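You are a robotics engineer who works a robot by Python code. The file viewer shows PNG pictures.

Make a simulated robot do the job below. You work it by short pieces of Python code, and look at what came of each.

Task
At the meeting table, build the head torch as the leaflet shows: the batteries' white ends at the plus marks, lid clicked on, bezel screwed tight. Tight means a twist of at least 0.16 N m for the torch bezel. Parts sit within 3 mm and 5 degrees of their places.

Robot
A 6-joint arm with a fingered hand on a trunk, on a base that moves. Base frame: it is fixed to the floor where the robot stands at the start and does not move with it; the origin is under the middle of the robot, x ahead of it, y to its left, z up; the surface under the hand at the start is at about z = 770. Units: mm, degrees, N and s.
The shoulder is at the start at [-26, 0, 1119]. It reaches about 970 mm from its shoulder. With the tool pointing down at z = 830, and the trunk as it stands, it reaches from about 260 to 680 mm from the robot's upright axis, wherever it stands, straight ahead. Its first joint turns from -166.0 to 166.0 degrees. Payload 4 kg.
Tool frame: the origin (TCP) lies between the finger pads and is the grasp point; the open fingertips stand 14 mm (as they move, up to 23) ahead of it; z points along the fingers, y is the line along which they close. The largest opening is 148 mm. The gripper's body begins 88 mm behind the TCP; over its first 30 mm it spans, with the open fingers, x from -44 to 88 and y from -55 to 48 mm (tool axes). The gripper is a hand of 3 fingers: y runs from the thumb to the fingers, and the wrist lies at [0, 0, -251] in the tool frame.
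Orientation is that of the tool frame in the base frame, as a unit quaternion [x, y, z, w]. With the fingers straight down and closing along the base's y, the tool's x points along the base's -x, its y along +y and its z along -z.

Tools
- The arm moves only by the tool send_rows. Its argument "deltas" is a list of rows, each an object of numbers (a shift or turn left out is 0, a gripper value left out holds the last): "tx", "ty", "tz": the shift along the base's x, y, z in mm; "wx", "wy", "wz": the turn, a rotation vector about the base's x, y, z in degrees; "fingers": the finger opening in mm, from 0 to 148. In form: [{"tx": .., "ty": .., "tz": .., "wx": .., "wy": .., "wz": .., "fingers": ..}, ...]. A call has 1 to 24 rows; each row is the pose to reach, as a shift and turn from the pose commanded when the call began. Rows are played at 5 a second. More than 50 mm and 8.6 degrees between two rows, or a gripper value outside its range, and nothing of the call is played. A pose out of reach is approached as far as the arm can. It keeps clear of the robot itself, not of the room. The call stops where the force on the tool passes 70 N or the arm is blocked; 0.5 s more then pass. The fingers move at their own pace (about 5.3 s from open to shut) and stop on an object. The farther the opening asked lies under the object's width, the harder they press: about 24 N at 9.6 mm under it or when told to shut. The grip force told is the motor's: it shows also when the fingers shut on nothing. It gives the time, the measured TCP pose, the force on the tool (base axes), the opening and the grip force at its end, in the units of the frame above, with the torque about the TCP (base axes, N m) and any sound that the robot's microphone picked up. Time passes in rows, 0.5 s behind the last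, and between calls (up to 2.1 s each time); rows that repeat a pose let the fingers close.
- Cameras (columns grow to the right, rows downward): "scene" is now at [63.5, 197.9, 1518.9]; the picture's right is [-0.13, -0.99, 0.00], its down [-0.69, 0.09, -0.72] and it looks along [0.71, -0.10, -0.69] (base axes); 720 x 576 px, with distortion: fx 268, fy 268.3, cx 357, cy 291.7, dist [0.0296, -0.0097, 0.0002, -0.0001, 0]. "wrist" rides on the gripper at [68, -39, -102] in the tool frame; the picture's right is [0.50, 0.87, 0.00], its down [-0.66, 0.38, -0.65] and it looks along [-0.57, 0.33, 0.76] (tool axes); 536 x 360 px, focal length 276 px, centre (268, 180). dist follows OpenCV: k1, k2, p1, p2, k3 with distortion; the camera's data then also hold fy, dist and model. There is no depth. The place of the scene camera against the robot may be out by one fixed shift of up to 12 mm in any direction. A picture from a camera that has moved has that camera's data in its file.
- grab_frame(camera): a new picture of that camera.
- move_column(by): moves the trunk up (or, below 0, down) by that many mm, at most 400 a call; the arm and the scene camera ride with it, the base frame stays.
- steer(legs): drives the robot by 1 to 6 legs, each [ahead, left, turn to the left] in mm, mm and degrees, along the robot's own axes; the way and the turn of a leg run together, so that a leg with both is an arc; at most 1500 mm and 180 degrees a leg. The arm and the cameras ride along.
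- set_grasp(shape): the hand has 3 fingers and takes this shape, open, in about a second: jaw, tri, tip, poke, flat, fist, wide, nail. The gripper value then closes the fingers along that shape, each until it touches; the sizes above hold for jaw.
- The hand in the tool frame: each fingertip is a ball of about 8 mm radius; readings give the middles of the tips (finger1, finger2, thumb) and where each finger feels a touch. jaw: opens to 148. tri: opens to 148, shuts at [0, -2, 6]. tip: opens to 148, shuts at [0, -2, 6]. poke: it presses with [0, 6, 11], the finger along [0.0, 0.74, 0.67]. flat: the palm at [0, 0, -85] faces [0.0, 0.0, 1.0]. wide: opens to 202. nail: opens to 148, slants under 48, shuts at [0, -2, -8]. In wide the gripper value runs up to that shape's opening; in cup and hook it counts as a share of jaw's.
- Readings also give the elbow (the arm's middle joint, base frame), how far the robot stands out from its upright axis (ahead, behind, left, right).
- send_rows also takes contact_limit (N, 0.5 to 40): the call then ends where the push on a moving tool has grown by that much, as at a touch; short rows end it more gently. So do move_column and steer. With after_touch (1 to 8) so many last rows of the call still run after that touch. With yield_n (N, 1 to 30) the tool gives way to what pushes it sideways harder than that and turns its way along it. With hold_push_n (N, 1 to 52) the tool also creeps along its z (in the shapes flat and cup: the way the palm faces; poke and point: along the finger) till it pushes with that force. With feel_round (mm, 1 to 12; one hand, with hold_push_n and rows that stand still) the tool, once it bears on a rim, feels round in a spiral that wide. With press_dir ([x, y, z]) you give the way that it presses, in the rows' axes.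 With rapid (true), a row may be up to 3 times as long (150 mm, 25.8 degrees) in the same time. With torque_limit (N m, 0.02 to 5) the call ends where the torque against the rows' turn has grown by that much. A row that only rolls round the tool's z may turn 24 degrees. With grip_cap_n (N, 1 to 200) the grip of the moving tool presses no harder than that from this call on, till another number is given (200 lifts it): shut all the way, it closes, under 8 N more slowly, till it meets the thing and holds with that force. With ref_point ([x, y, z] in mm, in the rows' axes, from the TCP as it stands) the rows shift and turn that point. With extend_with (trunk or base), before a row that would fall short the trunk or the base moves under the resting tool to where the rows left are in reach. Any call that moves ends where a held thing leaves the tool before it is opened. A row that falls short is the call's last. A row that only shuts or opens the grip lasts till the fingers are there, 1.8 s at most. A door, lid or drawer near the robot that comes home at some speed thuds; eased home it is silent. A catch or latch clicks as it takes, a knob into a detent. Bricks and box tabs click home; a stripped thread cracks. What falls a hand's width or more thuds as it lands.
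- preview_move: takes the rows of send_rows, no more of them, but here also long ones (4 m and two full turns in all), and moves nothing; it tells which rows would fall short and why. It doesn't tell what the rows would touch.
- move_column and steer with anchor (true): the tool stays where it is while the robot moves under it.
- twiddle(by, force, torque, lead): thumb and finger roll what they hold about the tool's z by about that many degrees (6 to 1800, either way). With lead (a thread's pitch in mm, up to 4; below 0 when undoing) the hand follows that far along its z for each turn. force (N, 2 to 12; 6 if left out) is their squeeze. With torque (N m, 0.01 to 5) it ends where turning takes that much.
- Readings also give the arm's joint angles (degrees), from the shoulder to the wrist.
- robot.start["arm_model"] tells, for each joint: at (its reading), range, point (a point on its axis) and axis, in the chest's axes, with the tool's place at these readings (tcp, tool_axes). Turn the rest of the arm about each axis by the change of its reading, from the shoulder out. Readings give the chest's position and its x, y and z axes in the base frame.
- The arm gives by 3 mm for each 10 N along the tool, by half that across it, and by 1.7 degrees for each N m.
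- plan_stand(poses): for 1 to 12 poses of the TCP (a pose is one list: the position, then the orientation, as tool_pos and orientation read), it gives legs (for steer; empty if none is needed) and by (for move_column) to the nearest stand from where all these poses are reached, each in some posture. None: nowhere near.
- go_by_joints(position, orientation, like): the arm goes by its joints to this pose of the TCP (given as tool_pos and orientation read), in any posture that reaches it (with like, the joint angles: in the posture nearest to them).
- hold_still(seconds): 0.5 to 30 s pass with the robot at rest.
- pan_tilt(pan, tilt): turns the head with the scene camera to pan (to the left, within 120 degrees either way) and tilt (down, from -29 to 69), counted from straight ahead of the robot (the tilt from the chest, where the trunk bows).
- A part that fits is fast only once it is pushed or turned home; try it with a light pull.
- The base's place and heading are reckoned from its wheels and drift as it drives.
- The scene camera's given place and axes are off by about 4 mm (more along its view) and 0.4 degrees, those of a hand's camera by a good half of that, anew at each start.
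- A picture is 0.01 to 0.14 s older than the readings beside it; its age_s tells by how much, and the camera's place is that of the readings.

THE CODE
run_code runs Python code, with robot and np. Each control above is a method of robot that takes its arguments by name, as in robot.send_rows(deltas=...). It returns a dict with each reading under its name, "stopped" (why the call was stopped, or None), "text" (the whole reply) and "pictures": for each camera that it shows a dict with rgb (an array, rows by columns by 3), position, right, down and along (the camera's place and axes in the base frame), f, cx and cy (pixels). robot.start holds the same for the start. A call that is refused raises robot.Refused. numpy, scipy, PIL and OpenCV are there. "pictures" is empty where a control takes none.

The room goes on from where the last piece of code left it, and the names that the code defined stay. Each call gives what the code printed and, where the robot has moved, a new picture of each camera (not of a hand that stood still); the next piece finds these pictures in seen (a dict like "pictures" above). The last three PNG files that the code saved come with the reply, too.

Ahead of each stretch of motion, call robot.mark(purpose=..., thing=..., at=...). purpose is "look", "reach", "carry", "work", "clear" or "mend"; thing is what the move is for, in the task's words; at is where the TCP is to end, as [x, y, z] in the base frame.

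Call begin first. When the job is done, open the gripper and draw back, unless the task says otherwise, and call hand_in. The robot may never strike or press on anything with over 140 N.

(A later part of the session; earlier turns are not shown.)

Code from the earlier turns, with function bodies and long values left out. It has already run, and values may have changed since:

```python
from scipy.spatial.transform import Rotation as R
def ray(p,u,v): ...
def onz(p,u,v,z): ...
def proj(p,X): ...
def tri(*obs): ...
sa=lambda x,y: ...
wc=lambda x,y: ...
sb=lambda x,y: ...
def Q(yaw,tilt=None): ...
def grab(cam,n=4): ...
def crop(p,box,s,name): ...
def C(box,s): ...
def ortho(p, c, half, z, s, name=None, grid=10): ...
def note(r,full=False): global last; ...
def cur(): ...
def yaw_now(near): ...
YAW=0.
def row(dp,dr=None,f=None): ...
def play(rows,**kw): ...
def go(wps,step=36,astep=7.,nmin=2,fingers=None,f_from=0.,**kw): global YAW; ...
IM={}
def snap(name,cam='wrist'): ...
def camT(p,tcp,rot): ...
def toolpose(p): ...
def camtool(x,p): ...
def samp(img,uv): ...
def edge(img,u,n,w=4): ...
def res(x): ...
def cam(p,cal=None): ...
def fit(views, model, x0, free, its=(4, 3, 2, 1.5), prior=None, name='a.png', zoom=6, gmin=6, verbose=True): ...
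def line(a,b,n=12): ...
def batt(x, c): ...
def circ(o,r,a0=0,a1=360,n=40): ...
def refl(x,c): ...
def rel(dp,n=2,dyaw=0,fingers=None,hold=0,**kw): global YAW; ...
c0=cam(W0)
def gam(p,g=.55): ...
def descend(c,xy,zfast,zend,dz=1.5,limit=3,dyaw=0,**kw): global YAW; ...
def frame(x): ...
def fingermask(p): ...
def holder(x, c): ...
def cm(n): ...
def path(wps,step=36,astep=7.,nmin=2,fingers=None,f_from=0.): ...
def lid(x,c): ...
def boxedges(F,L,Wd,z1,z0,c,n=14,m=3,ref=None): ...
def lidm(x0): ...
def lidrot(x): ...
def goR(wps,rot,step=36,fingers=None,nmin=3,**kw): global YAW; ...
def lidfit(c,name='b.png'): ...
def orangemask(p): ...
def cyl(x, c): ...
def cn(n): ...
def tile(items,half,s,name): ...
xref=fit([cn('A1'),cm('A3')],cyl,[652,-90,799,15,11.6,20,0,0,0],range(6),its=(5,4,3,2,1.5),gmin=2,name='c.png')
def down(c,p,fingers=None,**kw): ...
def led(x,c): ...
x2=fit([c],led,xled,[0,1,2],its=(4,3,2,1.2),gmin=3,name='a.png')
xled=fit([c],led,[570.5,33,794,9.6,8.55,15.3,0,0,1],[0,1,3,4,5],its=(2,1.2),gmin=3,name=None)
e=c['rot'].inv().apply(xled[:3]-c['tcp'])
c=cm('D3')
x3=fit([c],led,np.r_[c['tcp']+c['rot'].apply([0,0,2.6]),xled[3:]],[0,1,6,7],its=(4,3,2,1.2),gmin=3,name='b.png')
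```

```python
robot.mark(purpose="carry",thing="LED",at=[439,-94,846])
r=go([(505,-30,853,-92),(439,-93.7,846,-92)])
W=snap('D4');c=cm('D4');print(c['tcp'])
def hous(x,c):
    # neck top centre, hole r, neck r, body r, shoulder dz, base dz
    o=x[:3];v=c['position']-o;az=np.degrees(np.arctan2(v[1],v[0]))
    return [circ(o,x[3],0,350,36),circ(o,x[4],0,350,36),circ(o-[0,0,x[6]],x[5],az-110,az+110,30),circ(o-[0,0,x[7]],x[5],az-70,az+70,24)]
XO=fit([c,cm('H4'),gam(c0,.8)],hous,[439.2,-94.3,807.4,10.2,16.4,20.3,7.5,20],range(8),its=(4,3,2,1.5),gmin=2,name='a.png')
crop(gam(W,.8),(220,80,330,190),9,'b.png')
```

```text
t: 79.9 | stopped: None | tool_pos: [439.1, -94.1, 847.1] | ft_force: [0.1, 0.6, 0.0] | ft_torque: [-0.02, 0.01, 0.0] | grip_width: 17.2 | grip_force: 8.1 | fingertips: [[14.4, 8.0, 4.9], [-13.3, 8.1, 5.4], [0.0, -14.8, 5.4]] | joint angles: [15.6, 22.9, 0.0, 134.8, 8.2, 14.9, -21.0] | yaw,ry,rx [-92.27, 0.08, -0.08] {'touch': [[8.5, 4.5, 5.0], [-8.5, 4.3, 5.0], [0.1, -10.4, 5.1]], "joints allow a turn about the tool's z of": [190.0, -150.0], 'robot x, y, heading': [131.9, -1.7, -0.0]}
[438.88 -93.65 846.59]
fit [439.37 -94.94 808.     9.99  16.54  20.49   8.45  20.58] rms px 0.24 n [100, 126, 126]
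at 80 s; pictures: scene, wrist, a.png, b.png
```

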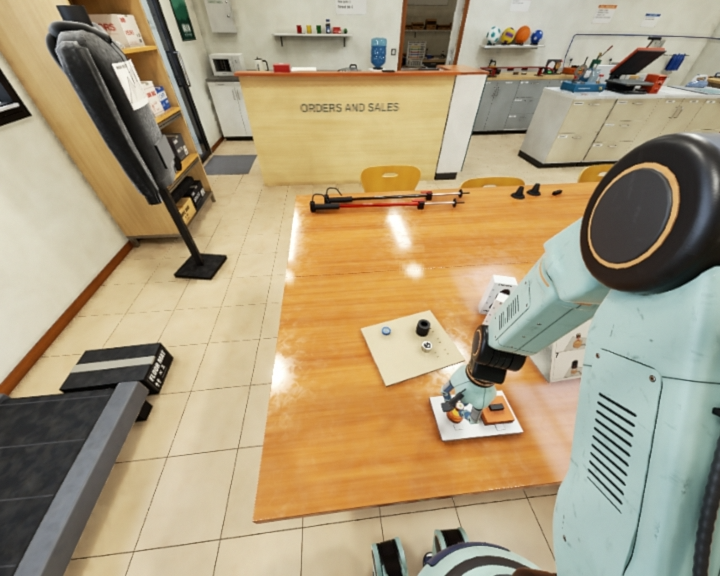

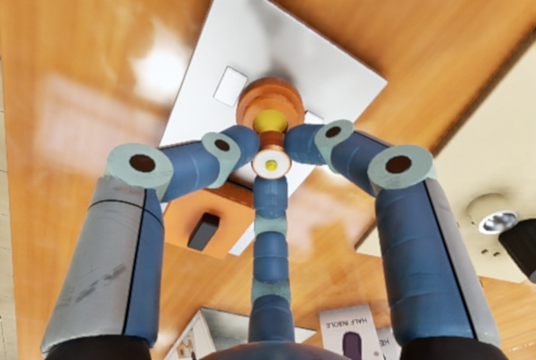

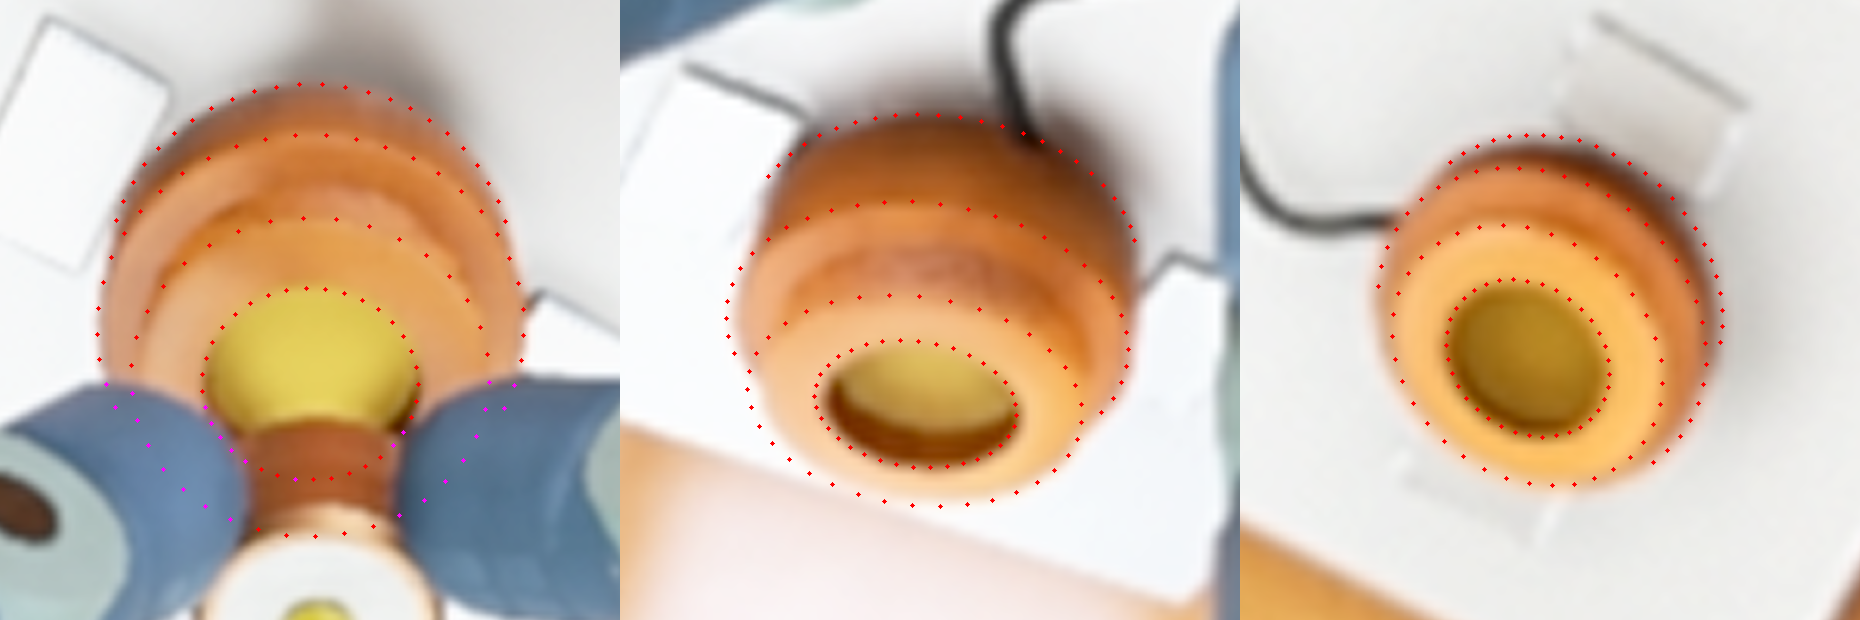

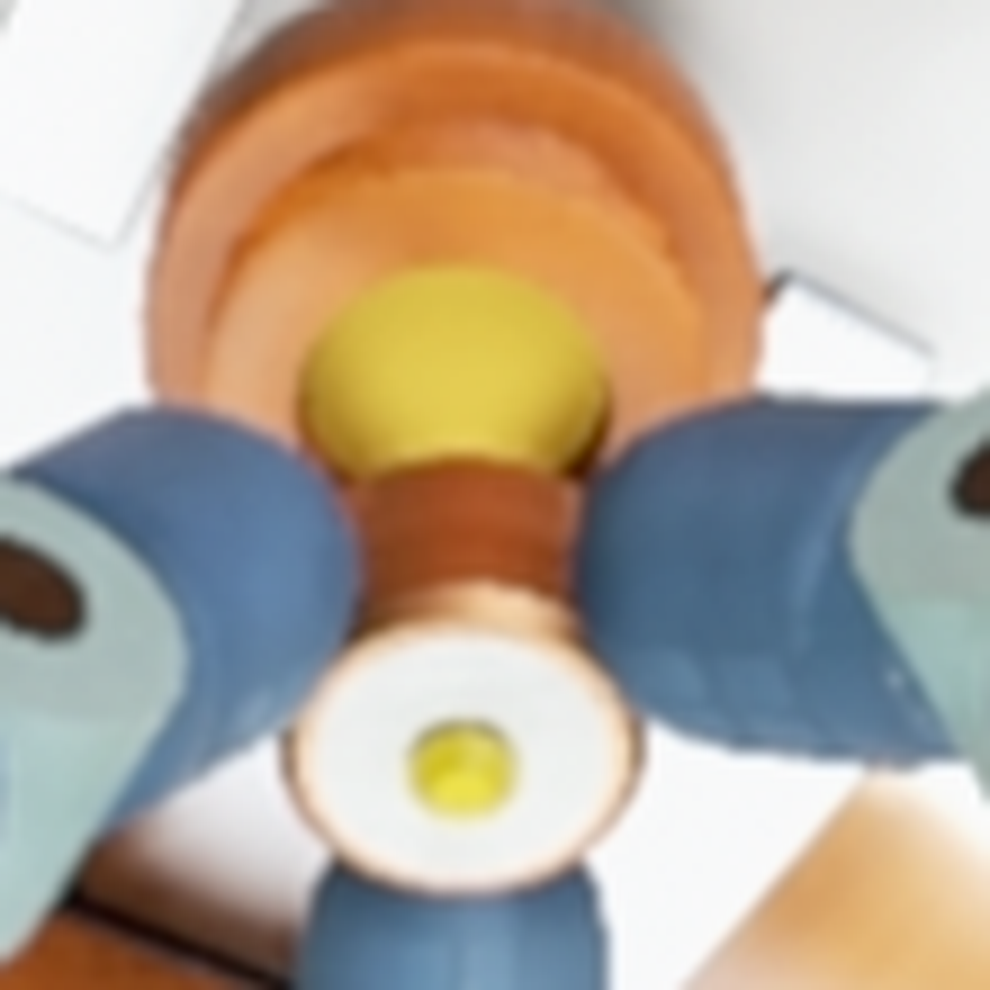

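```python
xo=fit([c],hous,XO,[0,1],its=(2,1.5),gmin=2,name=None)
pD=np.array([.2,.3,16]); off=c['tcp']+c['rot'].apply(pD)-xo[:3]; print(off)
robot.mark(purpose="carry",thing="LED",at=[439,-94.7,821])
r=descend(c,c['tcp'][:2]-off[:2],827,818,dz=1.1,limit=2.5)
W=snap('D5');c=cm('D5');print(c['tcp'])
xo=fit([c],lambda x,c:hous(x,c)[1:],XO,[0,1],its=(3,2,1.5),gmin=2,name='a.png')
print(c['tcp']+c['rot'].apply(pD)-xo[:3])
crop(gam(W,.8),(220,85,330,195),9,'b.png')
```

```text
fit [439.53 -94.82 808.     9.99  16.54  20.49   8.45  20.58] rms px 0.2 n [100]
[-0.37  1.35 22.59]
t: 82.4 | stopped: stopped in row 9: the force on the tool changed by as much as was asked; the commanded pose now lies on the row's line, as far along as the tool got | tool_pos: [439.1, -92.8, 823.4] | ft_force: [-0.8, -0.8, -0.2] | ft_torque: [0.02, 0.0, -0.01] | grip_width: 17.2 | grip_force: 8.2 | fingertips: [[14.4, 8.0, 4.9], [-13.3, 8.1, 5.4], [0.0, -14.8, 5.4]] | joint angles: [15.5, 27.1, 0.0, 134.2, 10.0, 11.4, -22.9] | yaw,ry,rx [-92.27, 0.17, -0.16] {'touch': [[9.6, 6.2, 5.5], [-8.5, 5.0, 4.2], [0.6, -10.0, 5.6]], "joints allow a turn about the tool's z of": [200.0, -150.0], 'robot x, y, heading': [131.9, -1.7, -0.0], 'stopped in row 9': "the force on the tool changed by as much as was asked; the commanded pose now lies on the row's line, as far along as the tool got"}
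[438.79 -93.57 822.31]
fit [438.68 -93.59 808.     9.99  16.54  20.49   8.45  20.58] rms px 0.31 n [58]
[ 0.38  0.16 -1.69]
at 82 s; pictures: scene, wrist, a.png, b.png
```

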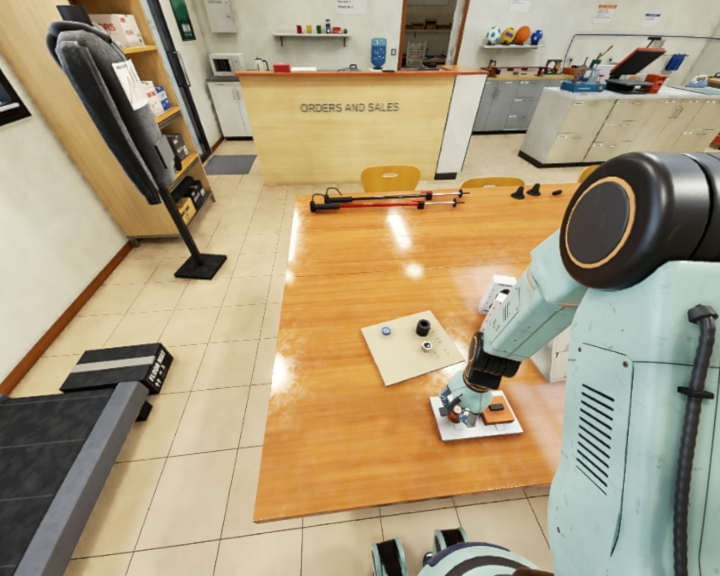

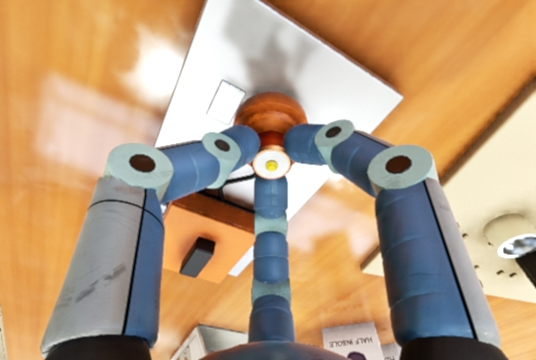

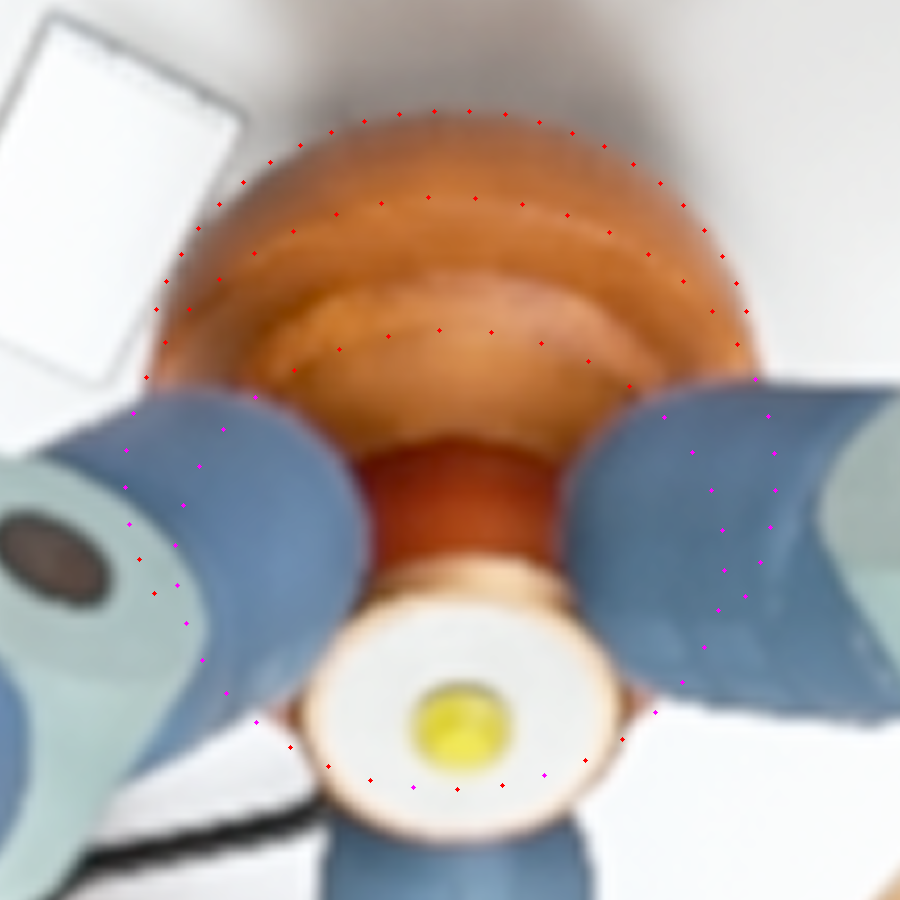

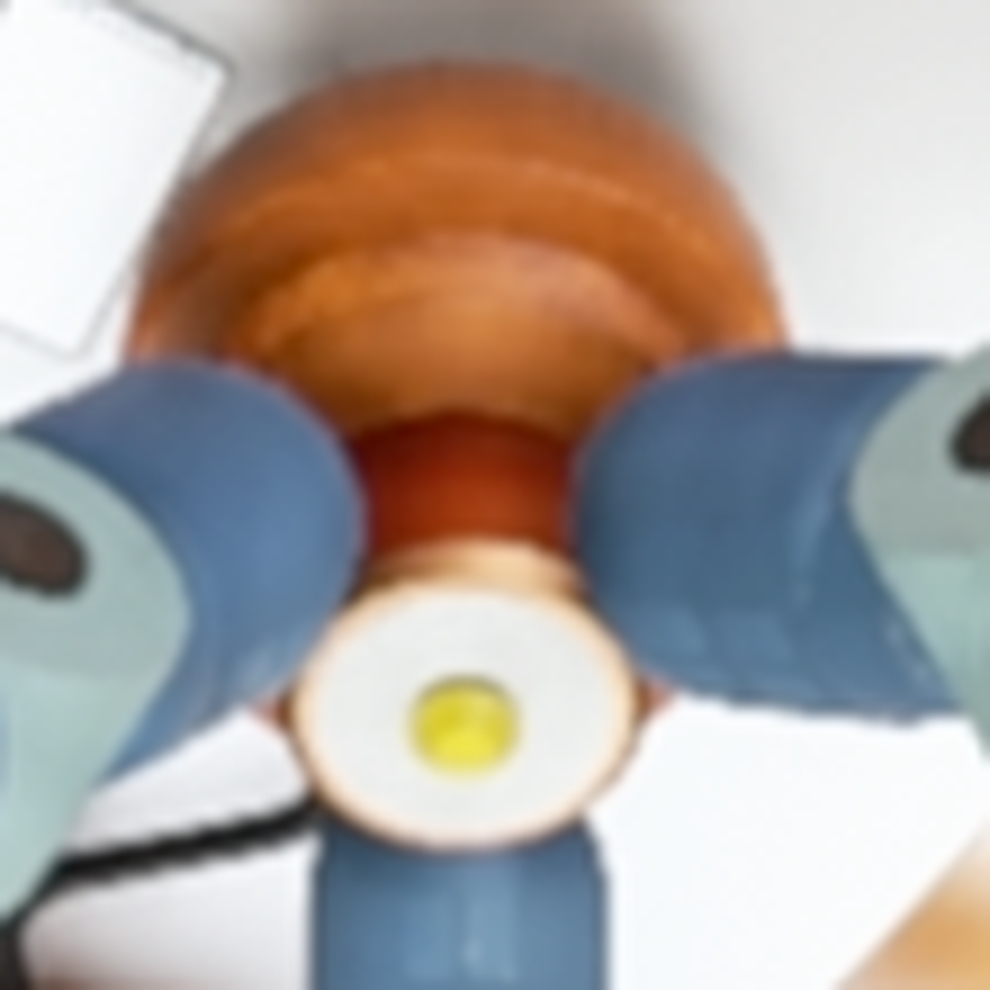

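```python
robot.mark(purpose="clear",thing="LED",at=[439,-94,823])
r=play([row([0,0,.5],f=26)])
W=snap('D6');c=cm('D6');print(c['tcp'])
xo=fit([c],lambda x,c:hous(x,c)[1:],xo,[0,1],its=(3,2,1.5),gmin=2,name=None)
crop(gam(W,.8),(220,85,330,195),9,'b.png')
for zz in(817,):
    x3=fit([c],lambda x,c:led(x,c)[:1],np.r_[xo[:2],zz,9.6,8.6,15,0,0,1],[0,1],its=(4,3,2,1.2),gmin=3,name='a.png'); print(x3[:3]-xo[:3])
```

```text
t: 83.5 | stopped: None | tool_pos: [439.2, -92.9, 823.6] | ft_force: [-0.1, -0.3, 0.0] | ft_torque: [0.01, 0.0, 0.02] | grip_width: 25.7 | grip_force: 0.1 | fingertips: [[17.7, 10.2, 6.3], [-17.2, 10.2, 5.1], [0.3, -19.9, 5.6]] | joint angles: [15.5, 27.1, 0.0, 134.2, 9.9, 11.5, -22.8] | yaw,ry,rx [-92.27, 0.17, -0.16] {"joints allow a turn about the tool's z of": [200.0, -150.0], 'robot x, y, heading': [131.9, -1.7, -0.0]}
[438.9  -93.68 822.53]
fit [438.56 -93.62 808.     9.99  16.54  20.49   8.45  20.58] rms px 0.29 n [62]
fit [439.56 -94.37 817.     9.6    8.6   15.     0.     0.     1.  ] rms px 0.26 n [36]
[ 1.   -0.75  9.  ]
at 83 s; pictures: scene, wrist, b.png, a.png
```

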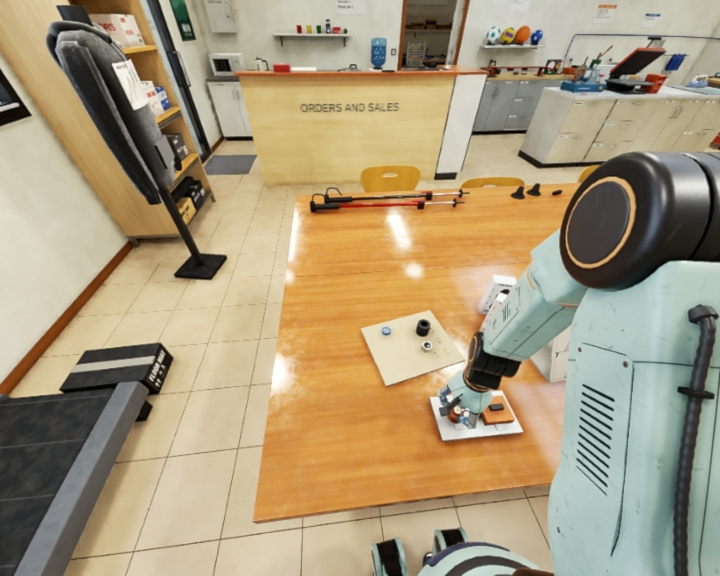

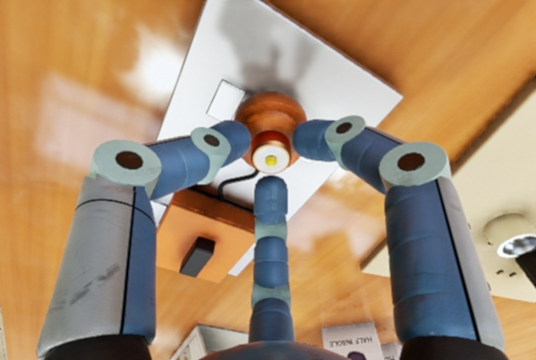

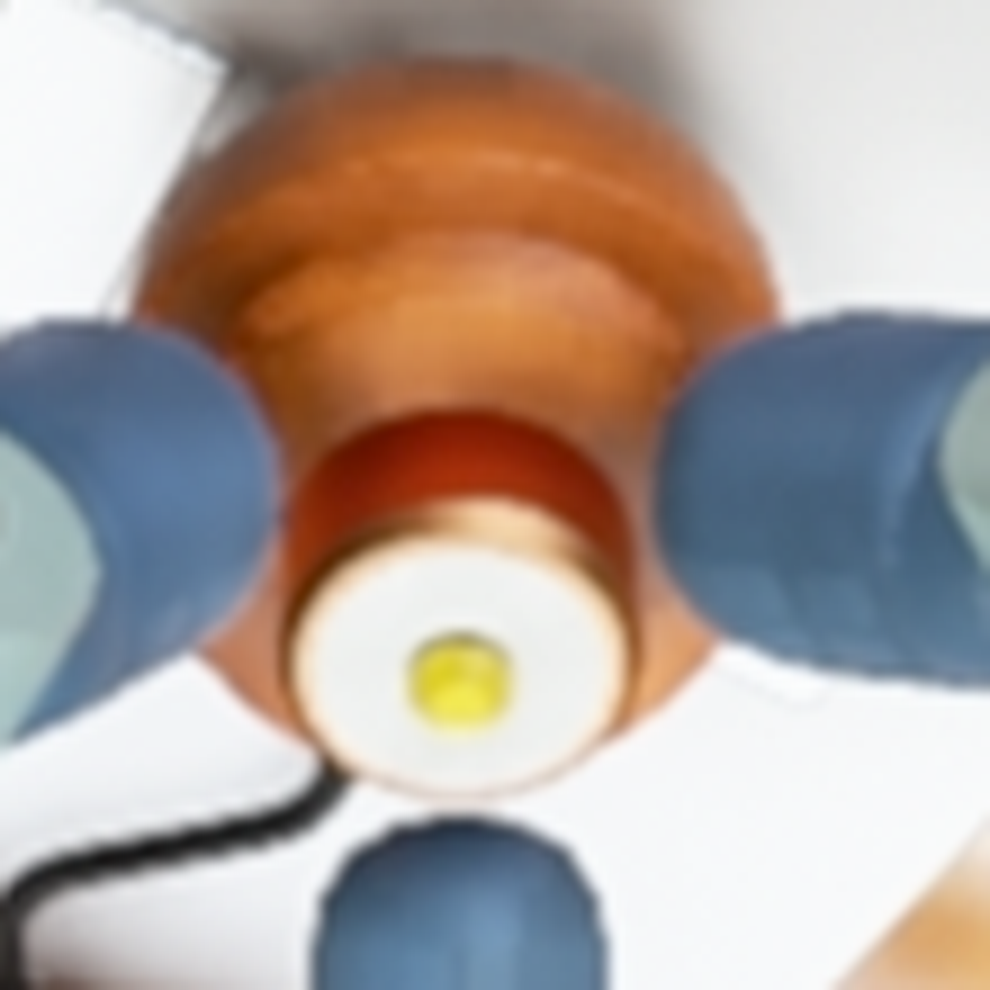

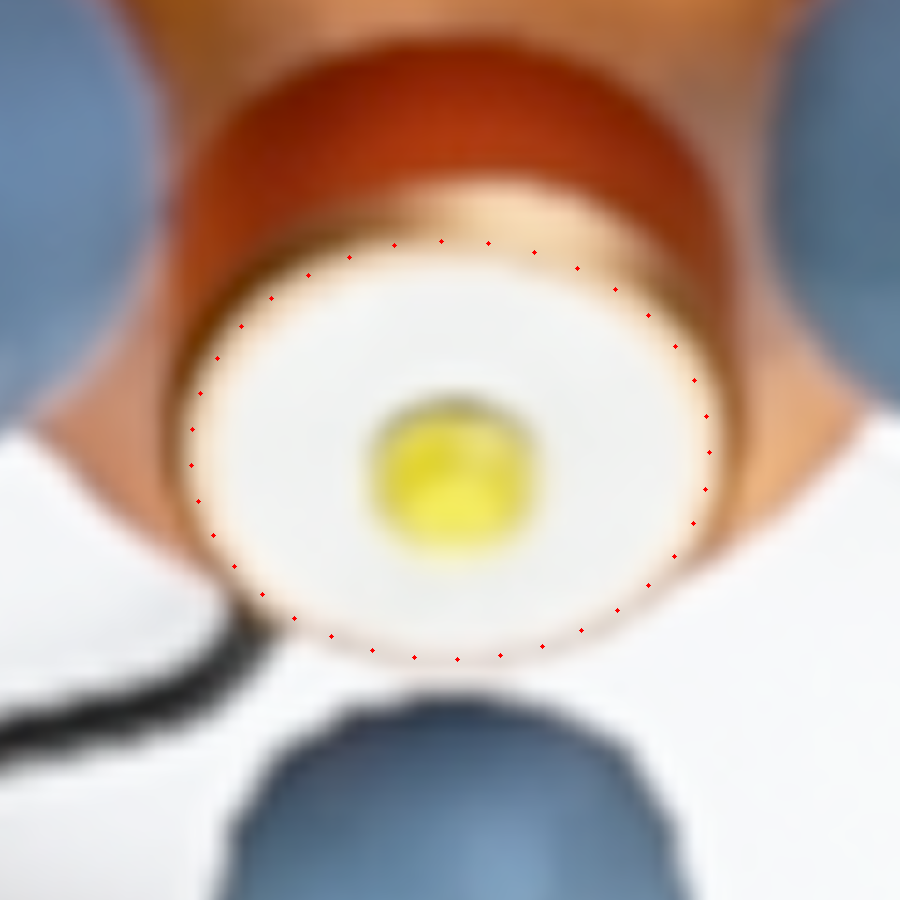

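```python
robot.mark(purpose="clear",thing="LED",at=[439,-94,848])
r=play([row([0,0,8]),row([0,0,25])])
W=snap('D7')
robot.mark(purpose="reach",thing="reflector",at=[651.7,-90.5,830])
r=go([(545,-92,858,-92),(651.7,-90.5,830,-92)],fingers=44)
W=snap('R1');c=cm('R1');print(c['tcp'])
def rings(x,c):
    ro=R.from_rotvec([x[6],x[7],0],degrees=True)
    return [x[:3]+ro.apply(circ([0,0,0],q,0,350,36)) for q in x[3:5]]
xr=fit([c],rings,xref,[0,1],its=(5,4,3,2,1.5),gmin=2,name='a.png')
crop(gam(IM['D7'],.8),(220,70,330,180),9,'b.png')
```

```text
t: 84.4 | stopped: None | tool_pos: [440.4, -95.8, 849.1] | ft_force: [-0.7, -0.6, -0.3] | ft_torque: [0.0, -0.04, -0.02] | grip_width: 27.6 | grip_force: 0.0 | fingertips: [[17.7, 10.2, 6.3], [-18.8, 10.0, 4.7], [-0.2, -21.4, 5.8]] | joint angles: [15.8, 22.7, 0.0, 134.5, 7.6, 15.3, -20.7] | yaw,ry,rx [-92.27, 0.08, -0.08] {"joints allow a turn about the tool's z of": [190.0, -150.0], 'robot x, y, heading': [131.8, -1.7, -0.0]}
t: 86.2 | stopped: None | tool_pos: [651.1, -88.1, 829.1] | ft_force: [0.2, -1.2, 0.2] | ft_torque: [-0.01, 0.01, -0.01] | grip_width: 45.5 | grip_force: 0.1 | fingertips: [[25.1, 15.2, 6.7], [-25.8, 15.0, 5.8], [0.5, -29.5, 5.8]] | joint angles: [9.1, 42.3, 0.0, 91.9, 1.7, 38.2, -8.6] | yaw,ry,rx [-91.94, 0.41, -0.07] {"joints allow a turn about the tool's z of": [180.0, -160.0], 'robot x, y, heading': [131.9, -1.7, -0.0]}
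[651.   -88.48 829.05]
fit [652.18 -89.43 799.    14.82  11.6   20.11   0.     0.     0.  ] rms px 0.21 n [72]
at 86 s; pictures: scene, wrist, a.png, b.png
```

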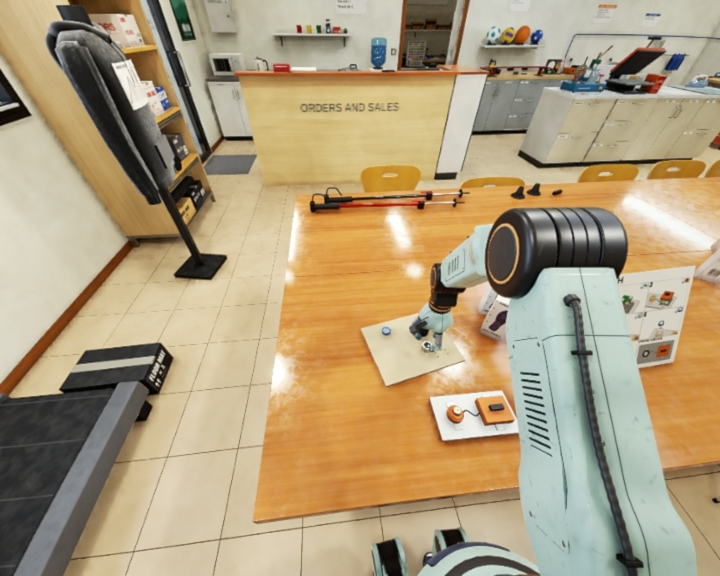

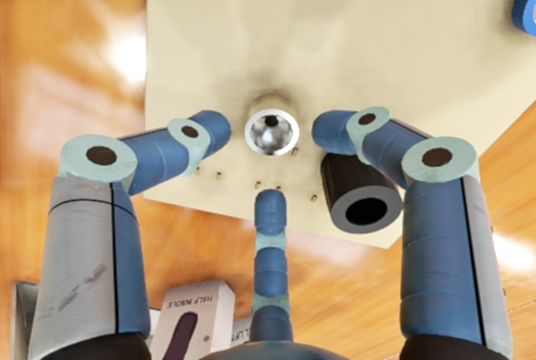

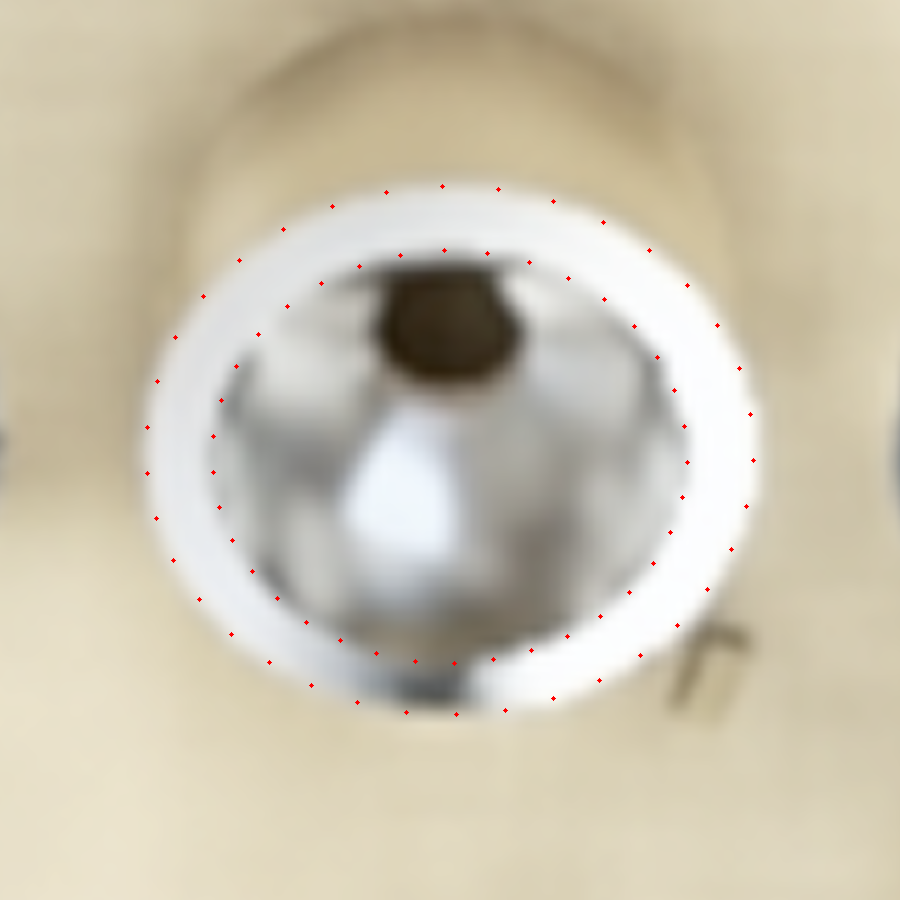

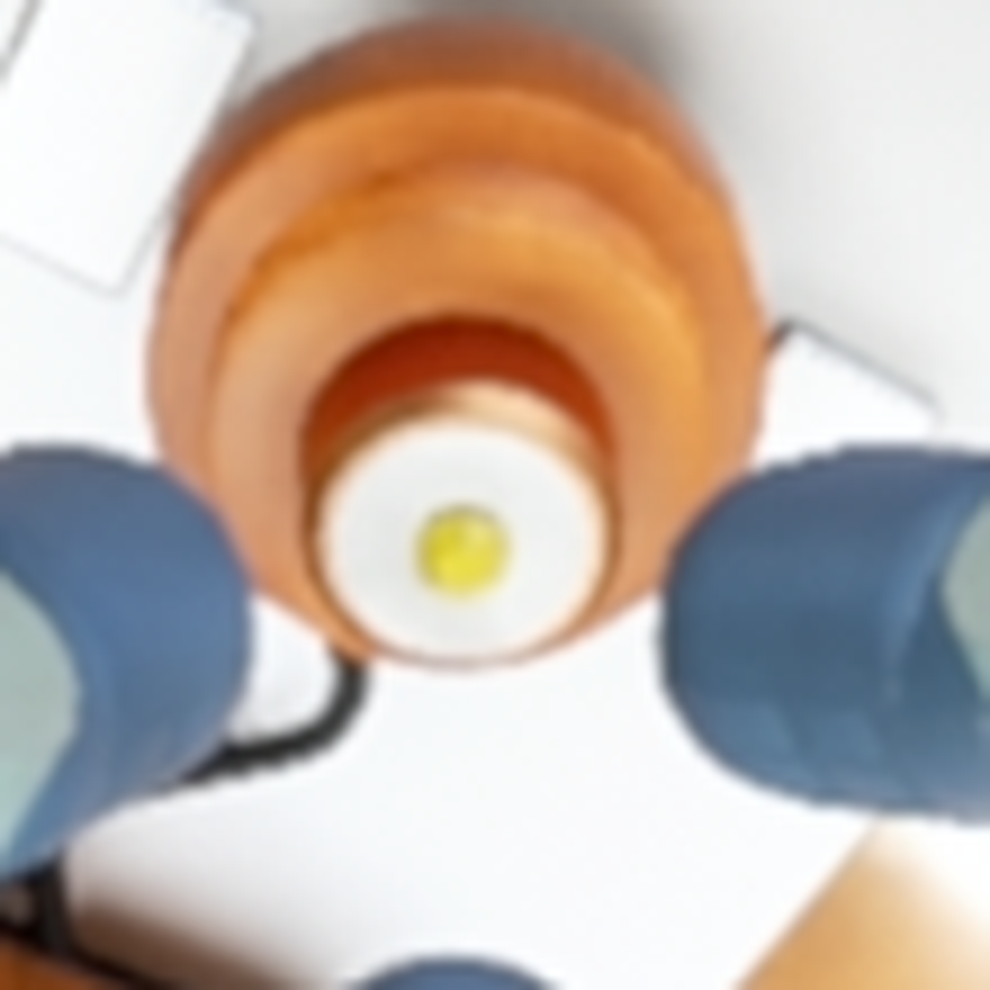

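```python
robot.mark(purpose="reach",thing="reflector",at=[652,-89.5,798])
r=down(c,[651.9,-89.4,798])
W=snap('R2');c=cm('R2');print(c['tcp'])
xr=fit([c],rings,xr,[0,1,3,4],its=(4,3,2,1.5),gmin=2,name='a.png')
e=c['rot'].inv().apply(xr[:3]-c['tcp']);print(e)
assert np.hypot(e[0],e[1])<3
d=(xr[:3]-c['tcp'])*[.6,.6,0]
r=rel(d,n=1,fingers=20,hold=1,grip_cap_n=8)
robot.mark(purpose="carry",thing="reflector",at=[439,-94,850])
r=rel([0,0,32],n=3)
W=snap('R3');c=cm('R3')
x3=fit([c],cyl,np.r_[c['tcp']+c['rot'].apply([0,0,e[2]]),xr[3:]],[0,1,6,7],its=(4,3,2,1.2),gmin=2,name='b.png')
print(c['rot'].inv().apply(x3[:3]-c['tcp']))
```

```text
t: 87.2 | stopped: None | tool_pos: [652.0, -91.5, 798.3] | ft_force: [0.3, 0.0, -0.5] | ft_torque: [0.03, -0.02, 0.01] | grip_width: 45.5 | grip_force: 0.2 | fingertips: [[25.1, 15.2, 6.7], [-25.8, 15.0, 5.8], [0.5, -29.5, 5.8]] | joint angles: [9.2, 45.9, 0.0, 91.1, 1.9, 35.3, -8.9] | yaw,ry,rx [-91.94, 0.08, -0.08] {"joints allow a turn about the tool's z of": [180.0, -160.0], 'robot x, y, heading': [131.9, -1.7, -0.0]}
[651.66 -90.89 797.88]
fit [652.16 -90.36 799.    14.99  11.43  20.11   0.     0.     0.  ] rms px 0.11 n [66]
[ 0.55  0.48 -1.12]
t: 88.3 | stopped: None | tool_pos: [652.6, -90.2, 799.4] | ft_force: [1.1, 0.7, 0.1] | ft_torque: [0.03, -0.01, 0.0] | grip_width: 27.3 | grip_force: 7.4 | fingertips: [[17.6, 10.3, 5.0], [-18.2, 10.3, 5.1], [0.0, -20.3, 5.1]] | joint angles: [9.1, 45.9, 0.0, 91.1, 1.9, 35.2, -8.8] | yaw,ry,rx [-91.94, 0.08, -0.08] {'touch': [[12.7, 6.8, 4.6], [-13.2, 6.8, 5.0], [0.3, -13.7, 4.0]], "joints allow a turn about the tool's z of": [180.0, -160.0], 'robot x, y, heading': [131.9, -1.7, -0.0]}
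t: 89.4 | stopped: None | tool_pos: [651.1, -91.1, 830.1] | ft_force: [0.7, -0.2, 0.1] | ft_torque: [-0.01, -0.01, 0.01] | grip_width: 27.3 | grip_force: 8.3 | fingertips: [[17.6, 10.3, 5.0], [-18.2, 10.3, 5.1], [0.0, -20.3, 5.1]] | joint angles: [9.2, 42.3, 0.0, 91.9, 1.8, 38.0, -8.8] | yaw,ry,rx [-91.94, 0.08, -0.08] {'touch': [[12.8, 6.5, 4.9], [-13.2, 7.3, 5.5], [-0.2, -14.2, 5.0]], "joints allow a turn about the tool's z of": [180.0, -160.0], 'robot x, y, heading': [131.8, -1.7, -0.0]}
fit [651.88 -91.09 830.99  14.99  11.43  20.11  -1.37  -0.57   0.  ] rms px 0.1 n [74]
[-0.59  1.02 -1.12]
at 89 s; pictures: scene, wrist, a.png, b.png
```

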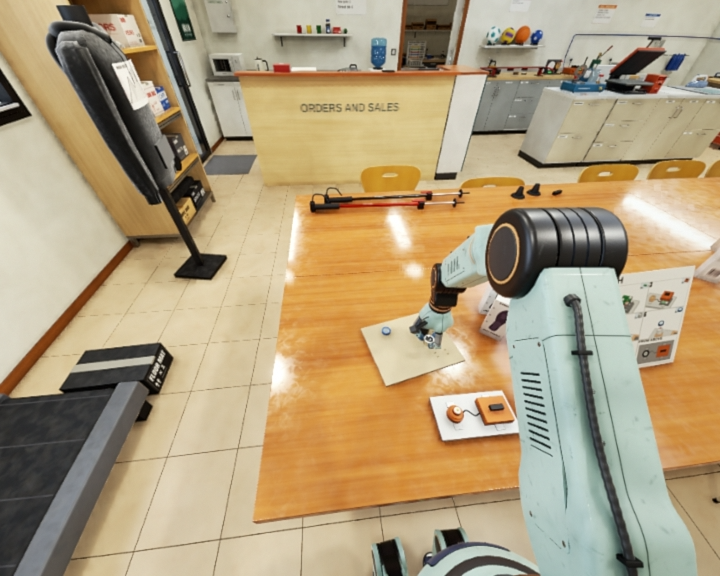

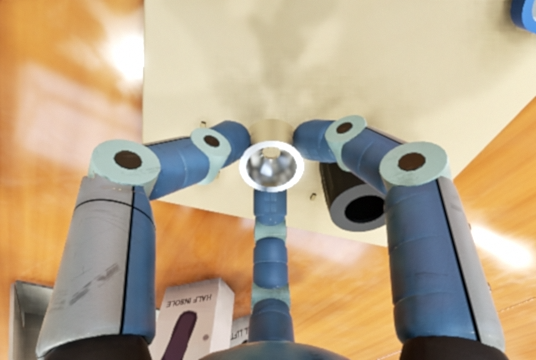

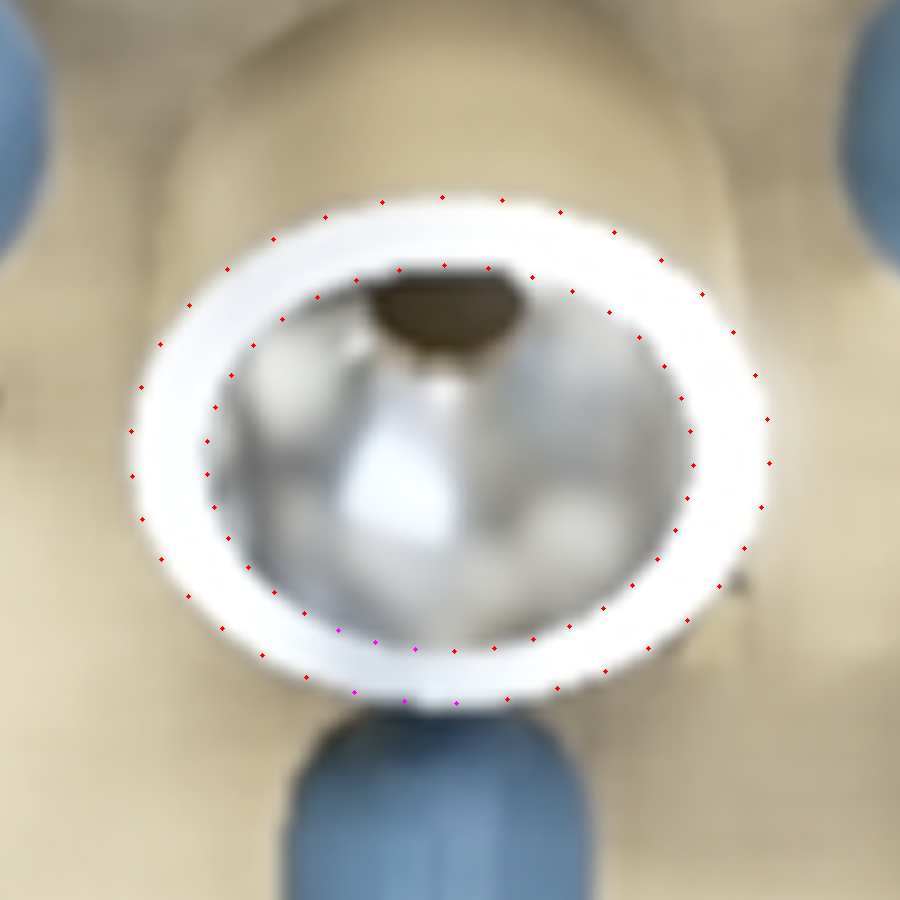

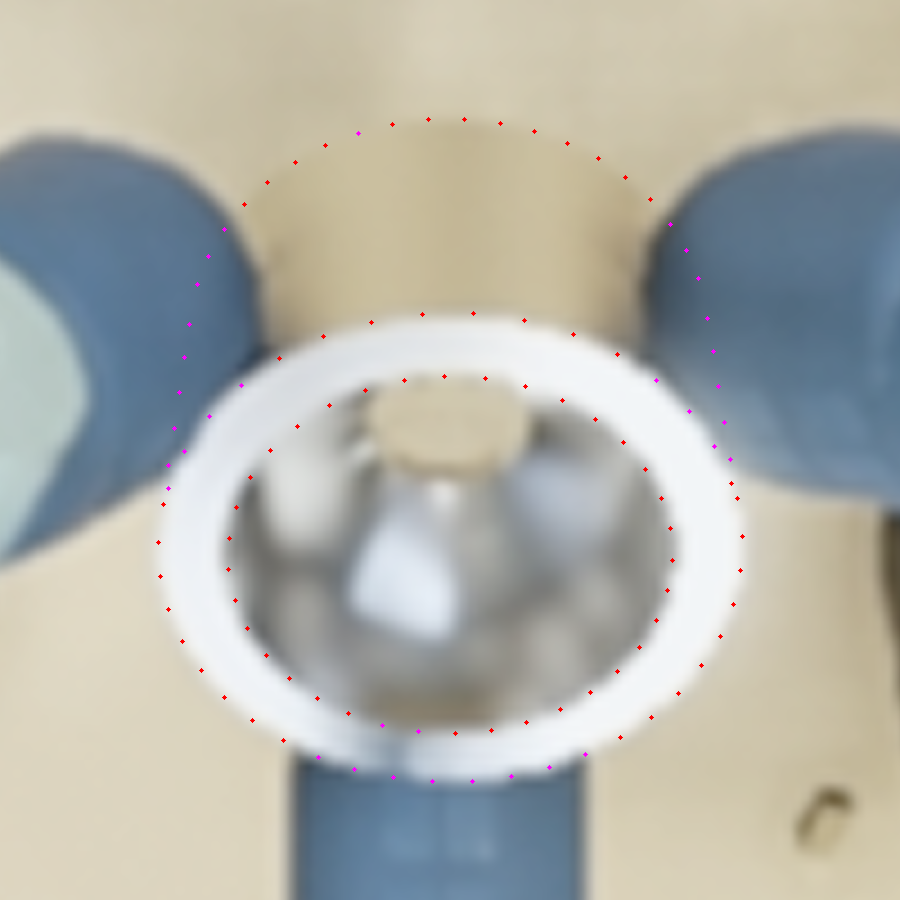

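```python
robot.mark(purpose="carry",thing="reflector",at=[438.5,-93.8,848])
r=go([(545,-92,860,-92),(438.5,-93.8,848,-92)])
W=snap('R4');c=cm('R4');print(c['tcp'])
def hous2(x,c):
    o=x[:3];v=c['position']-o;az=np.degrees(np.arctan2(v[1],v[0]))
    return [circ(o,x[4],az-70,az+70,20),circ(o-[0,0,x[6]],x[5],az-100,az+100,30),circ(o-[0,0,x[7]],x[5],az-70,az+70,24)]
xo=fit([c],hous2,XO,[0,1],its=(4,3,2,1.5),gmin=2,name='a.png')
x3=fit([c],cyl,np.r_[c['tcp']+c['rot'].apply([0,0,-1.5]),xr[3:]],[0,1,6,7],its=(3,2,1.2),gmin=2,name='b.png')
bot=x3[:3]+R.from_rotvec([x3[6],x3[7],0],degrees=True).apply([0,0,-20.1]);pR=c['rot'].inv().apply(bot-c['tcp']);print(pR,bot-xo[:3])
for n in('D4','D5','D7'):
    cc=cm(n);q=fit([cc],hous2,XO,[0,1],its=(4,3,2,1.5),gmin=2,name=None,verbose=False);print(n,q[:3],cc['tcp']-q[:3])
```

```text
t: 91.5 | stopped: None | tool_pos: [439.8, -92.5, 848.6] | ft_force: [0.3, 0.1, -0.4] | ft_torque: [0.0, 0.02, 0.0] | grip_width: 27.6 | grip_force: 8.0 | fingertips: [[17.7, 9.4, 4.5], [-18.2, 10.3, 5.1], [0.0, -20.3, 5.1]] | joint angles: [15.3, 22.6, 0.0, 134.9, 7.6, 14.9, -20.8] | yaw,ry,rx [-91.94, 0.0, -0.16] {'touch': [[12.7, 6.9, 5.3], [-13.5, 6.1, 4.7], [-0.5, -14.4, 4.9]], "joints allow a turn about the tool's z of": [190.0, -150.0], 'robot x, y, heading': [131.9, -1.7, -0.0]}
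[439.45 -91.52 848.29]
fit [440.15 -93.83 808.     9.99  16.54  20.49   8.45  20.58] rms px 0.27 n [70]
fit [439.99 -92.07 849.79  14.99  11.43  20.11  -0.58  -0.57   0.  ] rms px 0.12 n [65]
[-0.69  0.77 18.6 ] [ 0.04  1.56 21.69]
D4 [439.52 -94.82 808.  ] [-0.64  1.17 38.59]
D5 [438.64 -93.55 808.  ] [ 0.15 -0.02 14.31]
D7 [439.83 -94.77 808.  ] [ 0.12 -0.74 40.78]
at 91 s; pictures: scene, wrist, a.png, b.png
```

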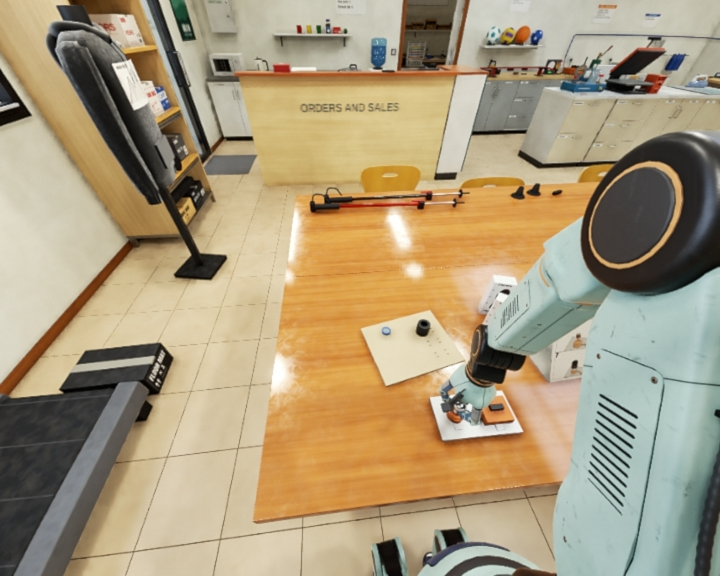

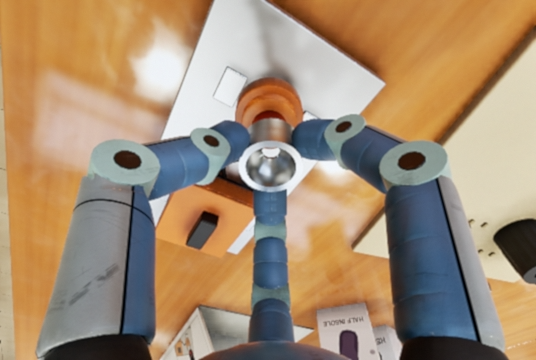

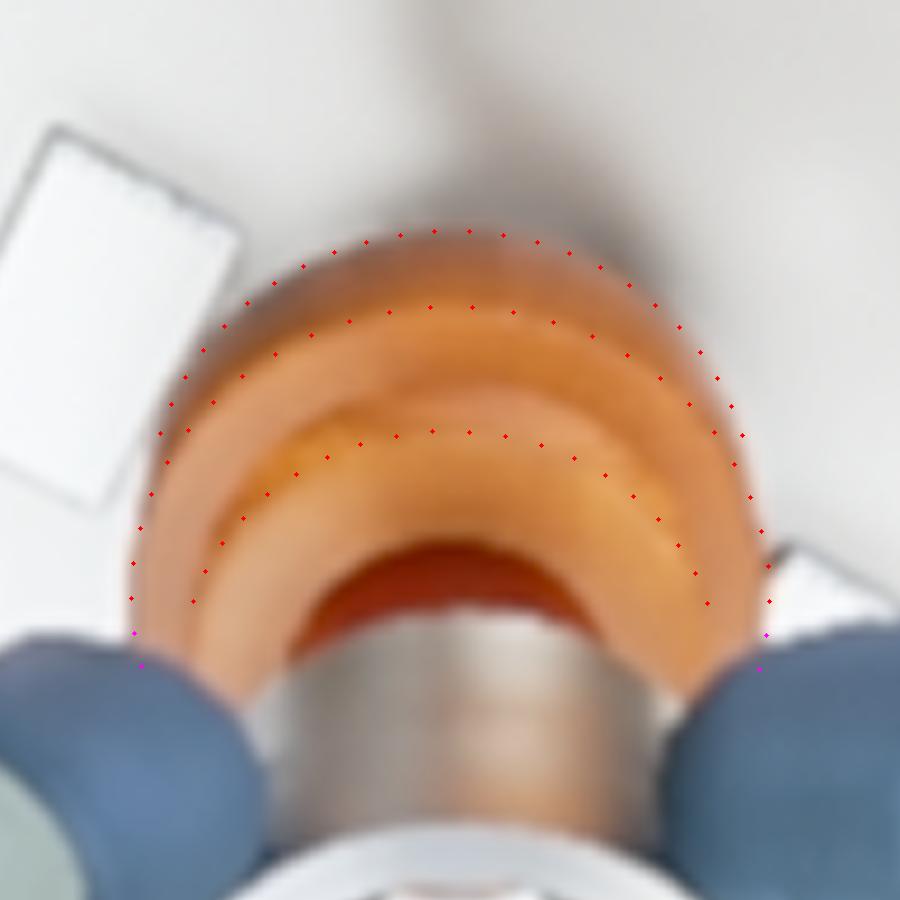

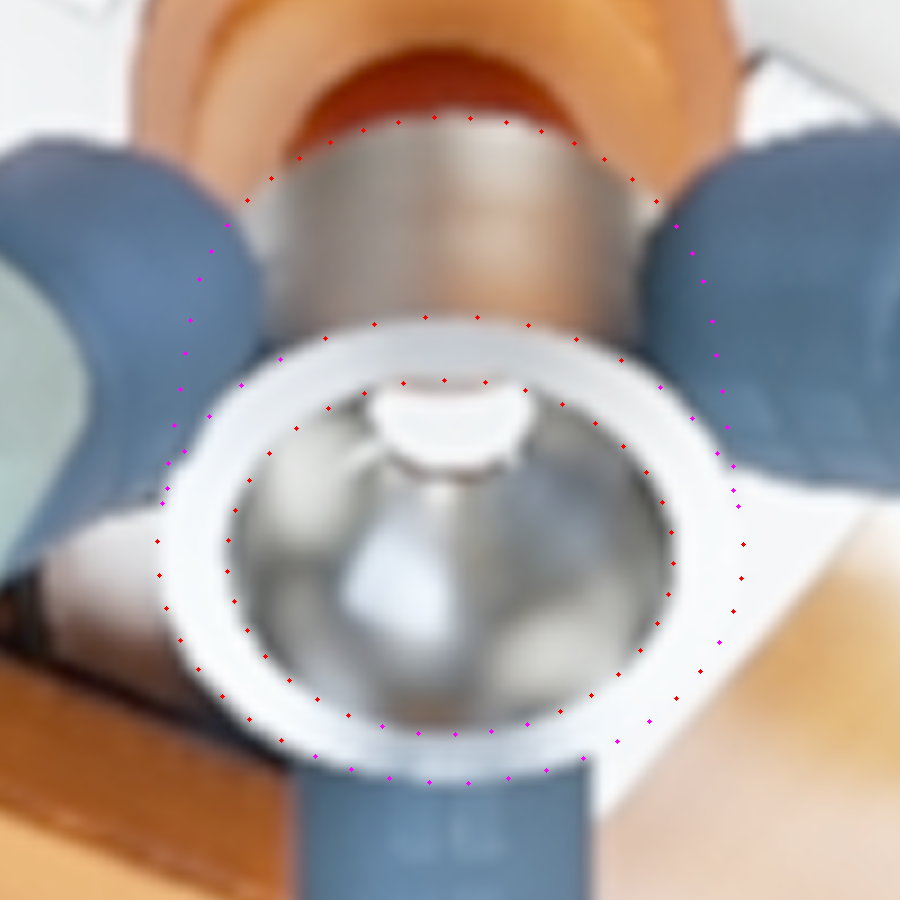

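```python
robot.mark(purpose="carry",thing="reflector",at=[439.2,-93,826.5])
r=descend(c,c['tcp'][:2]+[-.2,-1.4],839,822,dz=1.3,limit=2.5)
W=snap('R5');c=cm('R5');print(c['tcp'])
xo=fit([c],lambda x,c:hous2(x,c)[1:],XO,[0,1],its=(4,3,2,1.5),gmin=2,name=None)
x3=fit([c],cyl,np.r_[c['tcp']+c['rot'].apply([0,0,-1.5]),xr[3:]],[0,1,6,7],its=(3,2,1.2),gmin=2,name=None)
bot=x3[:3]+R.from_rotvec([x3[6],x3[7],0],degrees=True).apply([0,0,-20.1]);print(c['rot'].inv().apply(bot-c['tcp']),bot-xo[:3])
crop(gam(W,.8),(215,80,330,200),9,'b.png')
```

```text
t: 94.2 | stopped: stopped in row 11: the force on the tool changed by as much as was asked; the commanded pose now lies on the row's line, as far along as the tool got | tool_pos: [438.3, -95.5, 831.7] | ft_force: [0.3, 0.0, 0.7] | ft_torque: [-0.03, -0.01, 0.0] | grip_width: 27.3 | grip_force: 7.8 | fingertips: [[16.9, 10.8, 5.1], [-18.2, 10.3, 5.1], [0.0, -20.3, 5.1]] | joint angles: [15.6, 25.5, 0.0, 134.6, 9.2, 12.5, -22.6] | yaw,ry,rx [-91.94, 0.08, -0.08] {'touch': [[14.0, 7.3, 5.1], [-13.0, 7.4, 5.1], [-0.4, -14.5, 4.5]], "joints allow a turn about the tool's z of": [200.0, -150.0], 'robot x, y, heading': [131.9, -1.7, -0.0], 'stopped in row 11': "the force on the tool changed by as much as was asked; the commanded pose now lies on the row's line, as far along as the tool got"}
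[439.   -94.66 831.13]
fit [439.89 -94.42 808.     9.99  16.54  20.49   8.45  20.58] rms px 0.2 n [44]
fit [439.82 -95.25 832.63  14.99  11.43  20.11  -0.6   -0.12   0.  ] rms px 0.1 n [58]
[-0.73  0.92 18.6 ] [-0.03 -1.05  4.54]
at 94 s; pictures: scene, wrist, b.png
```

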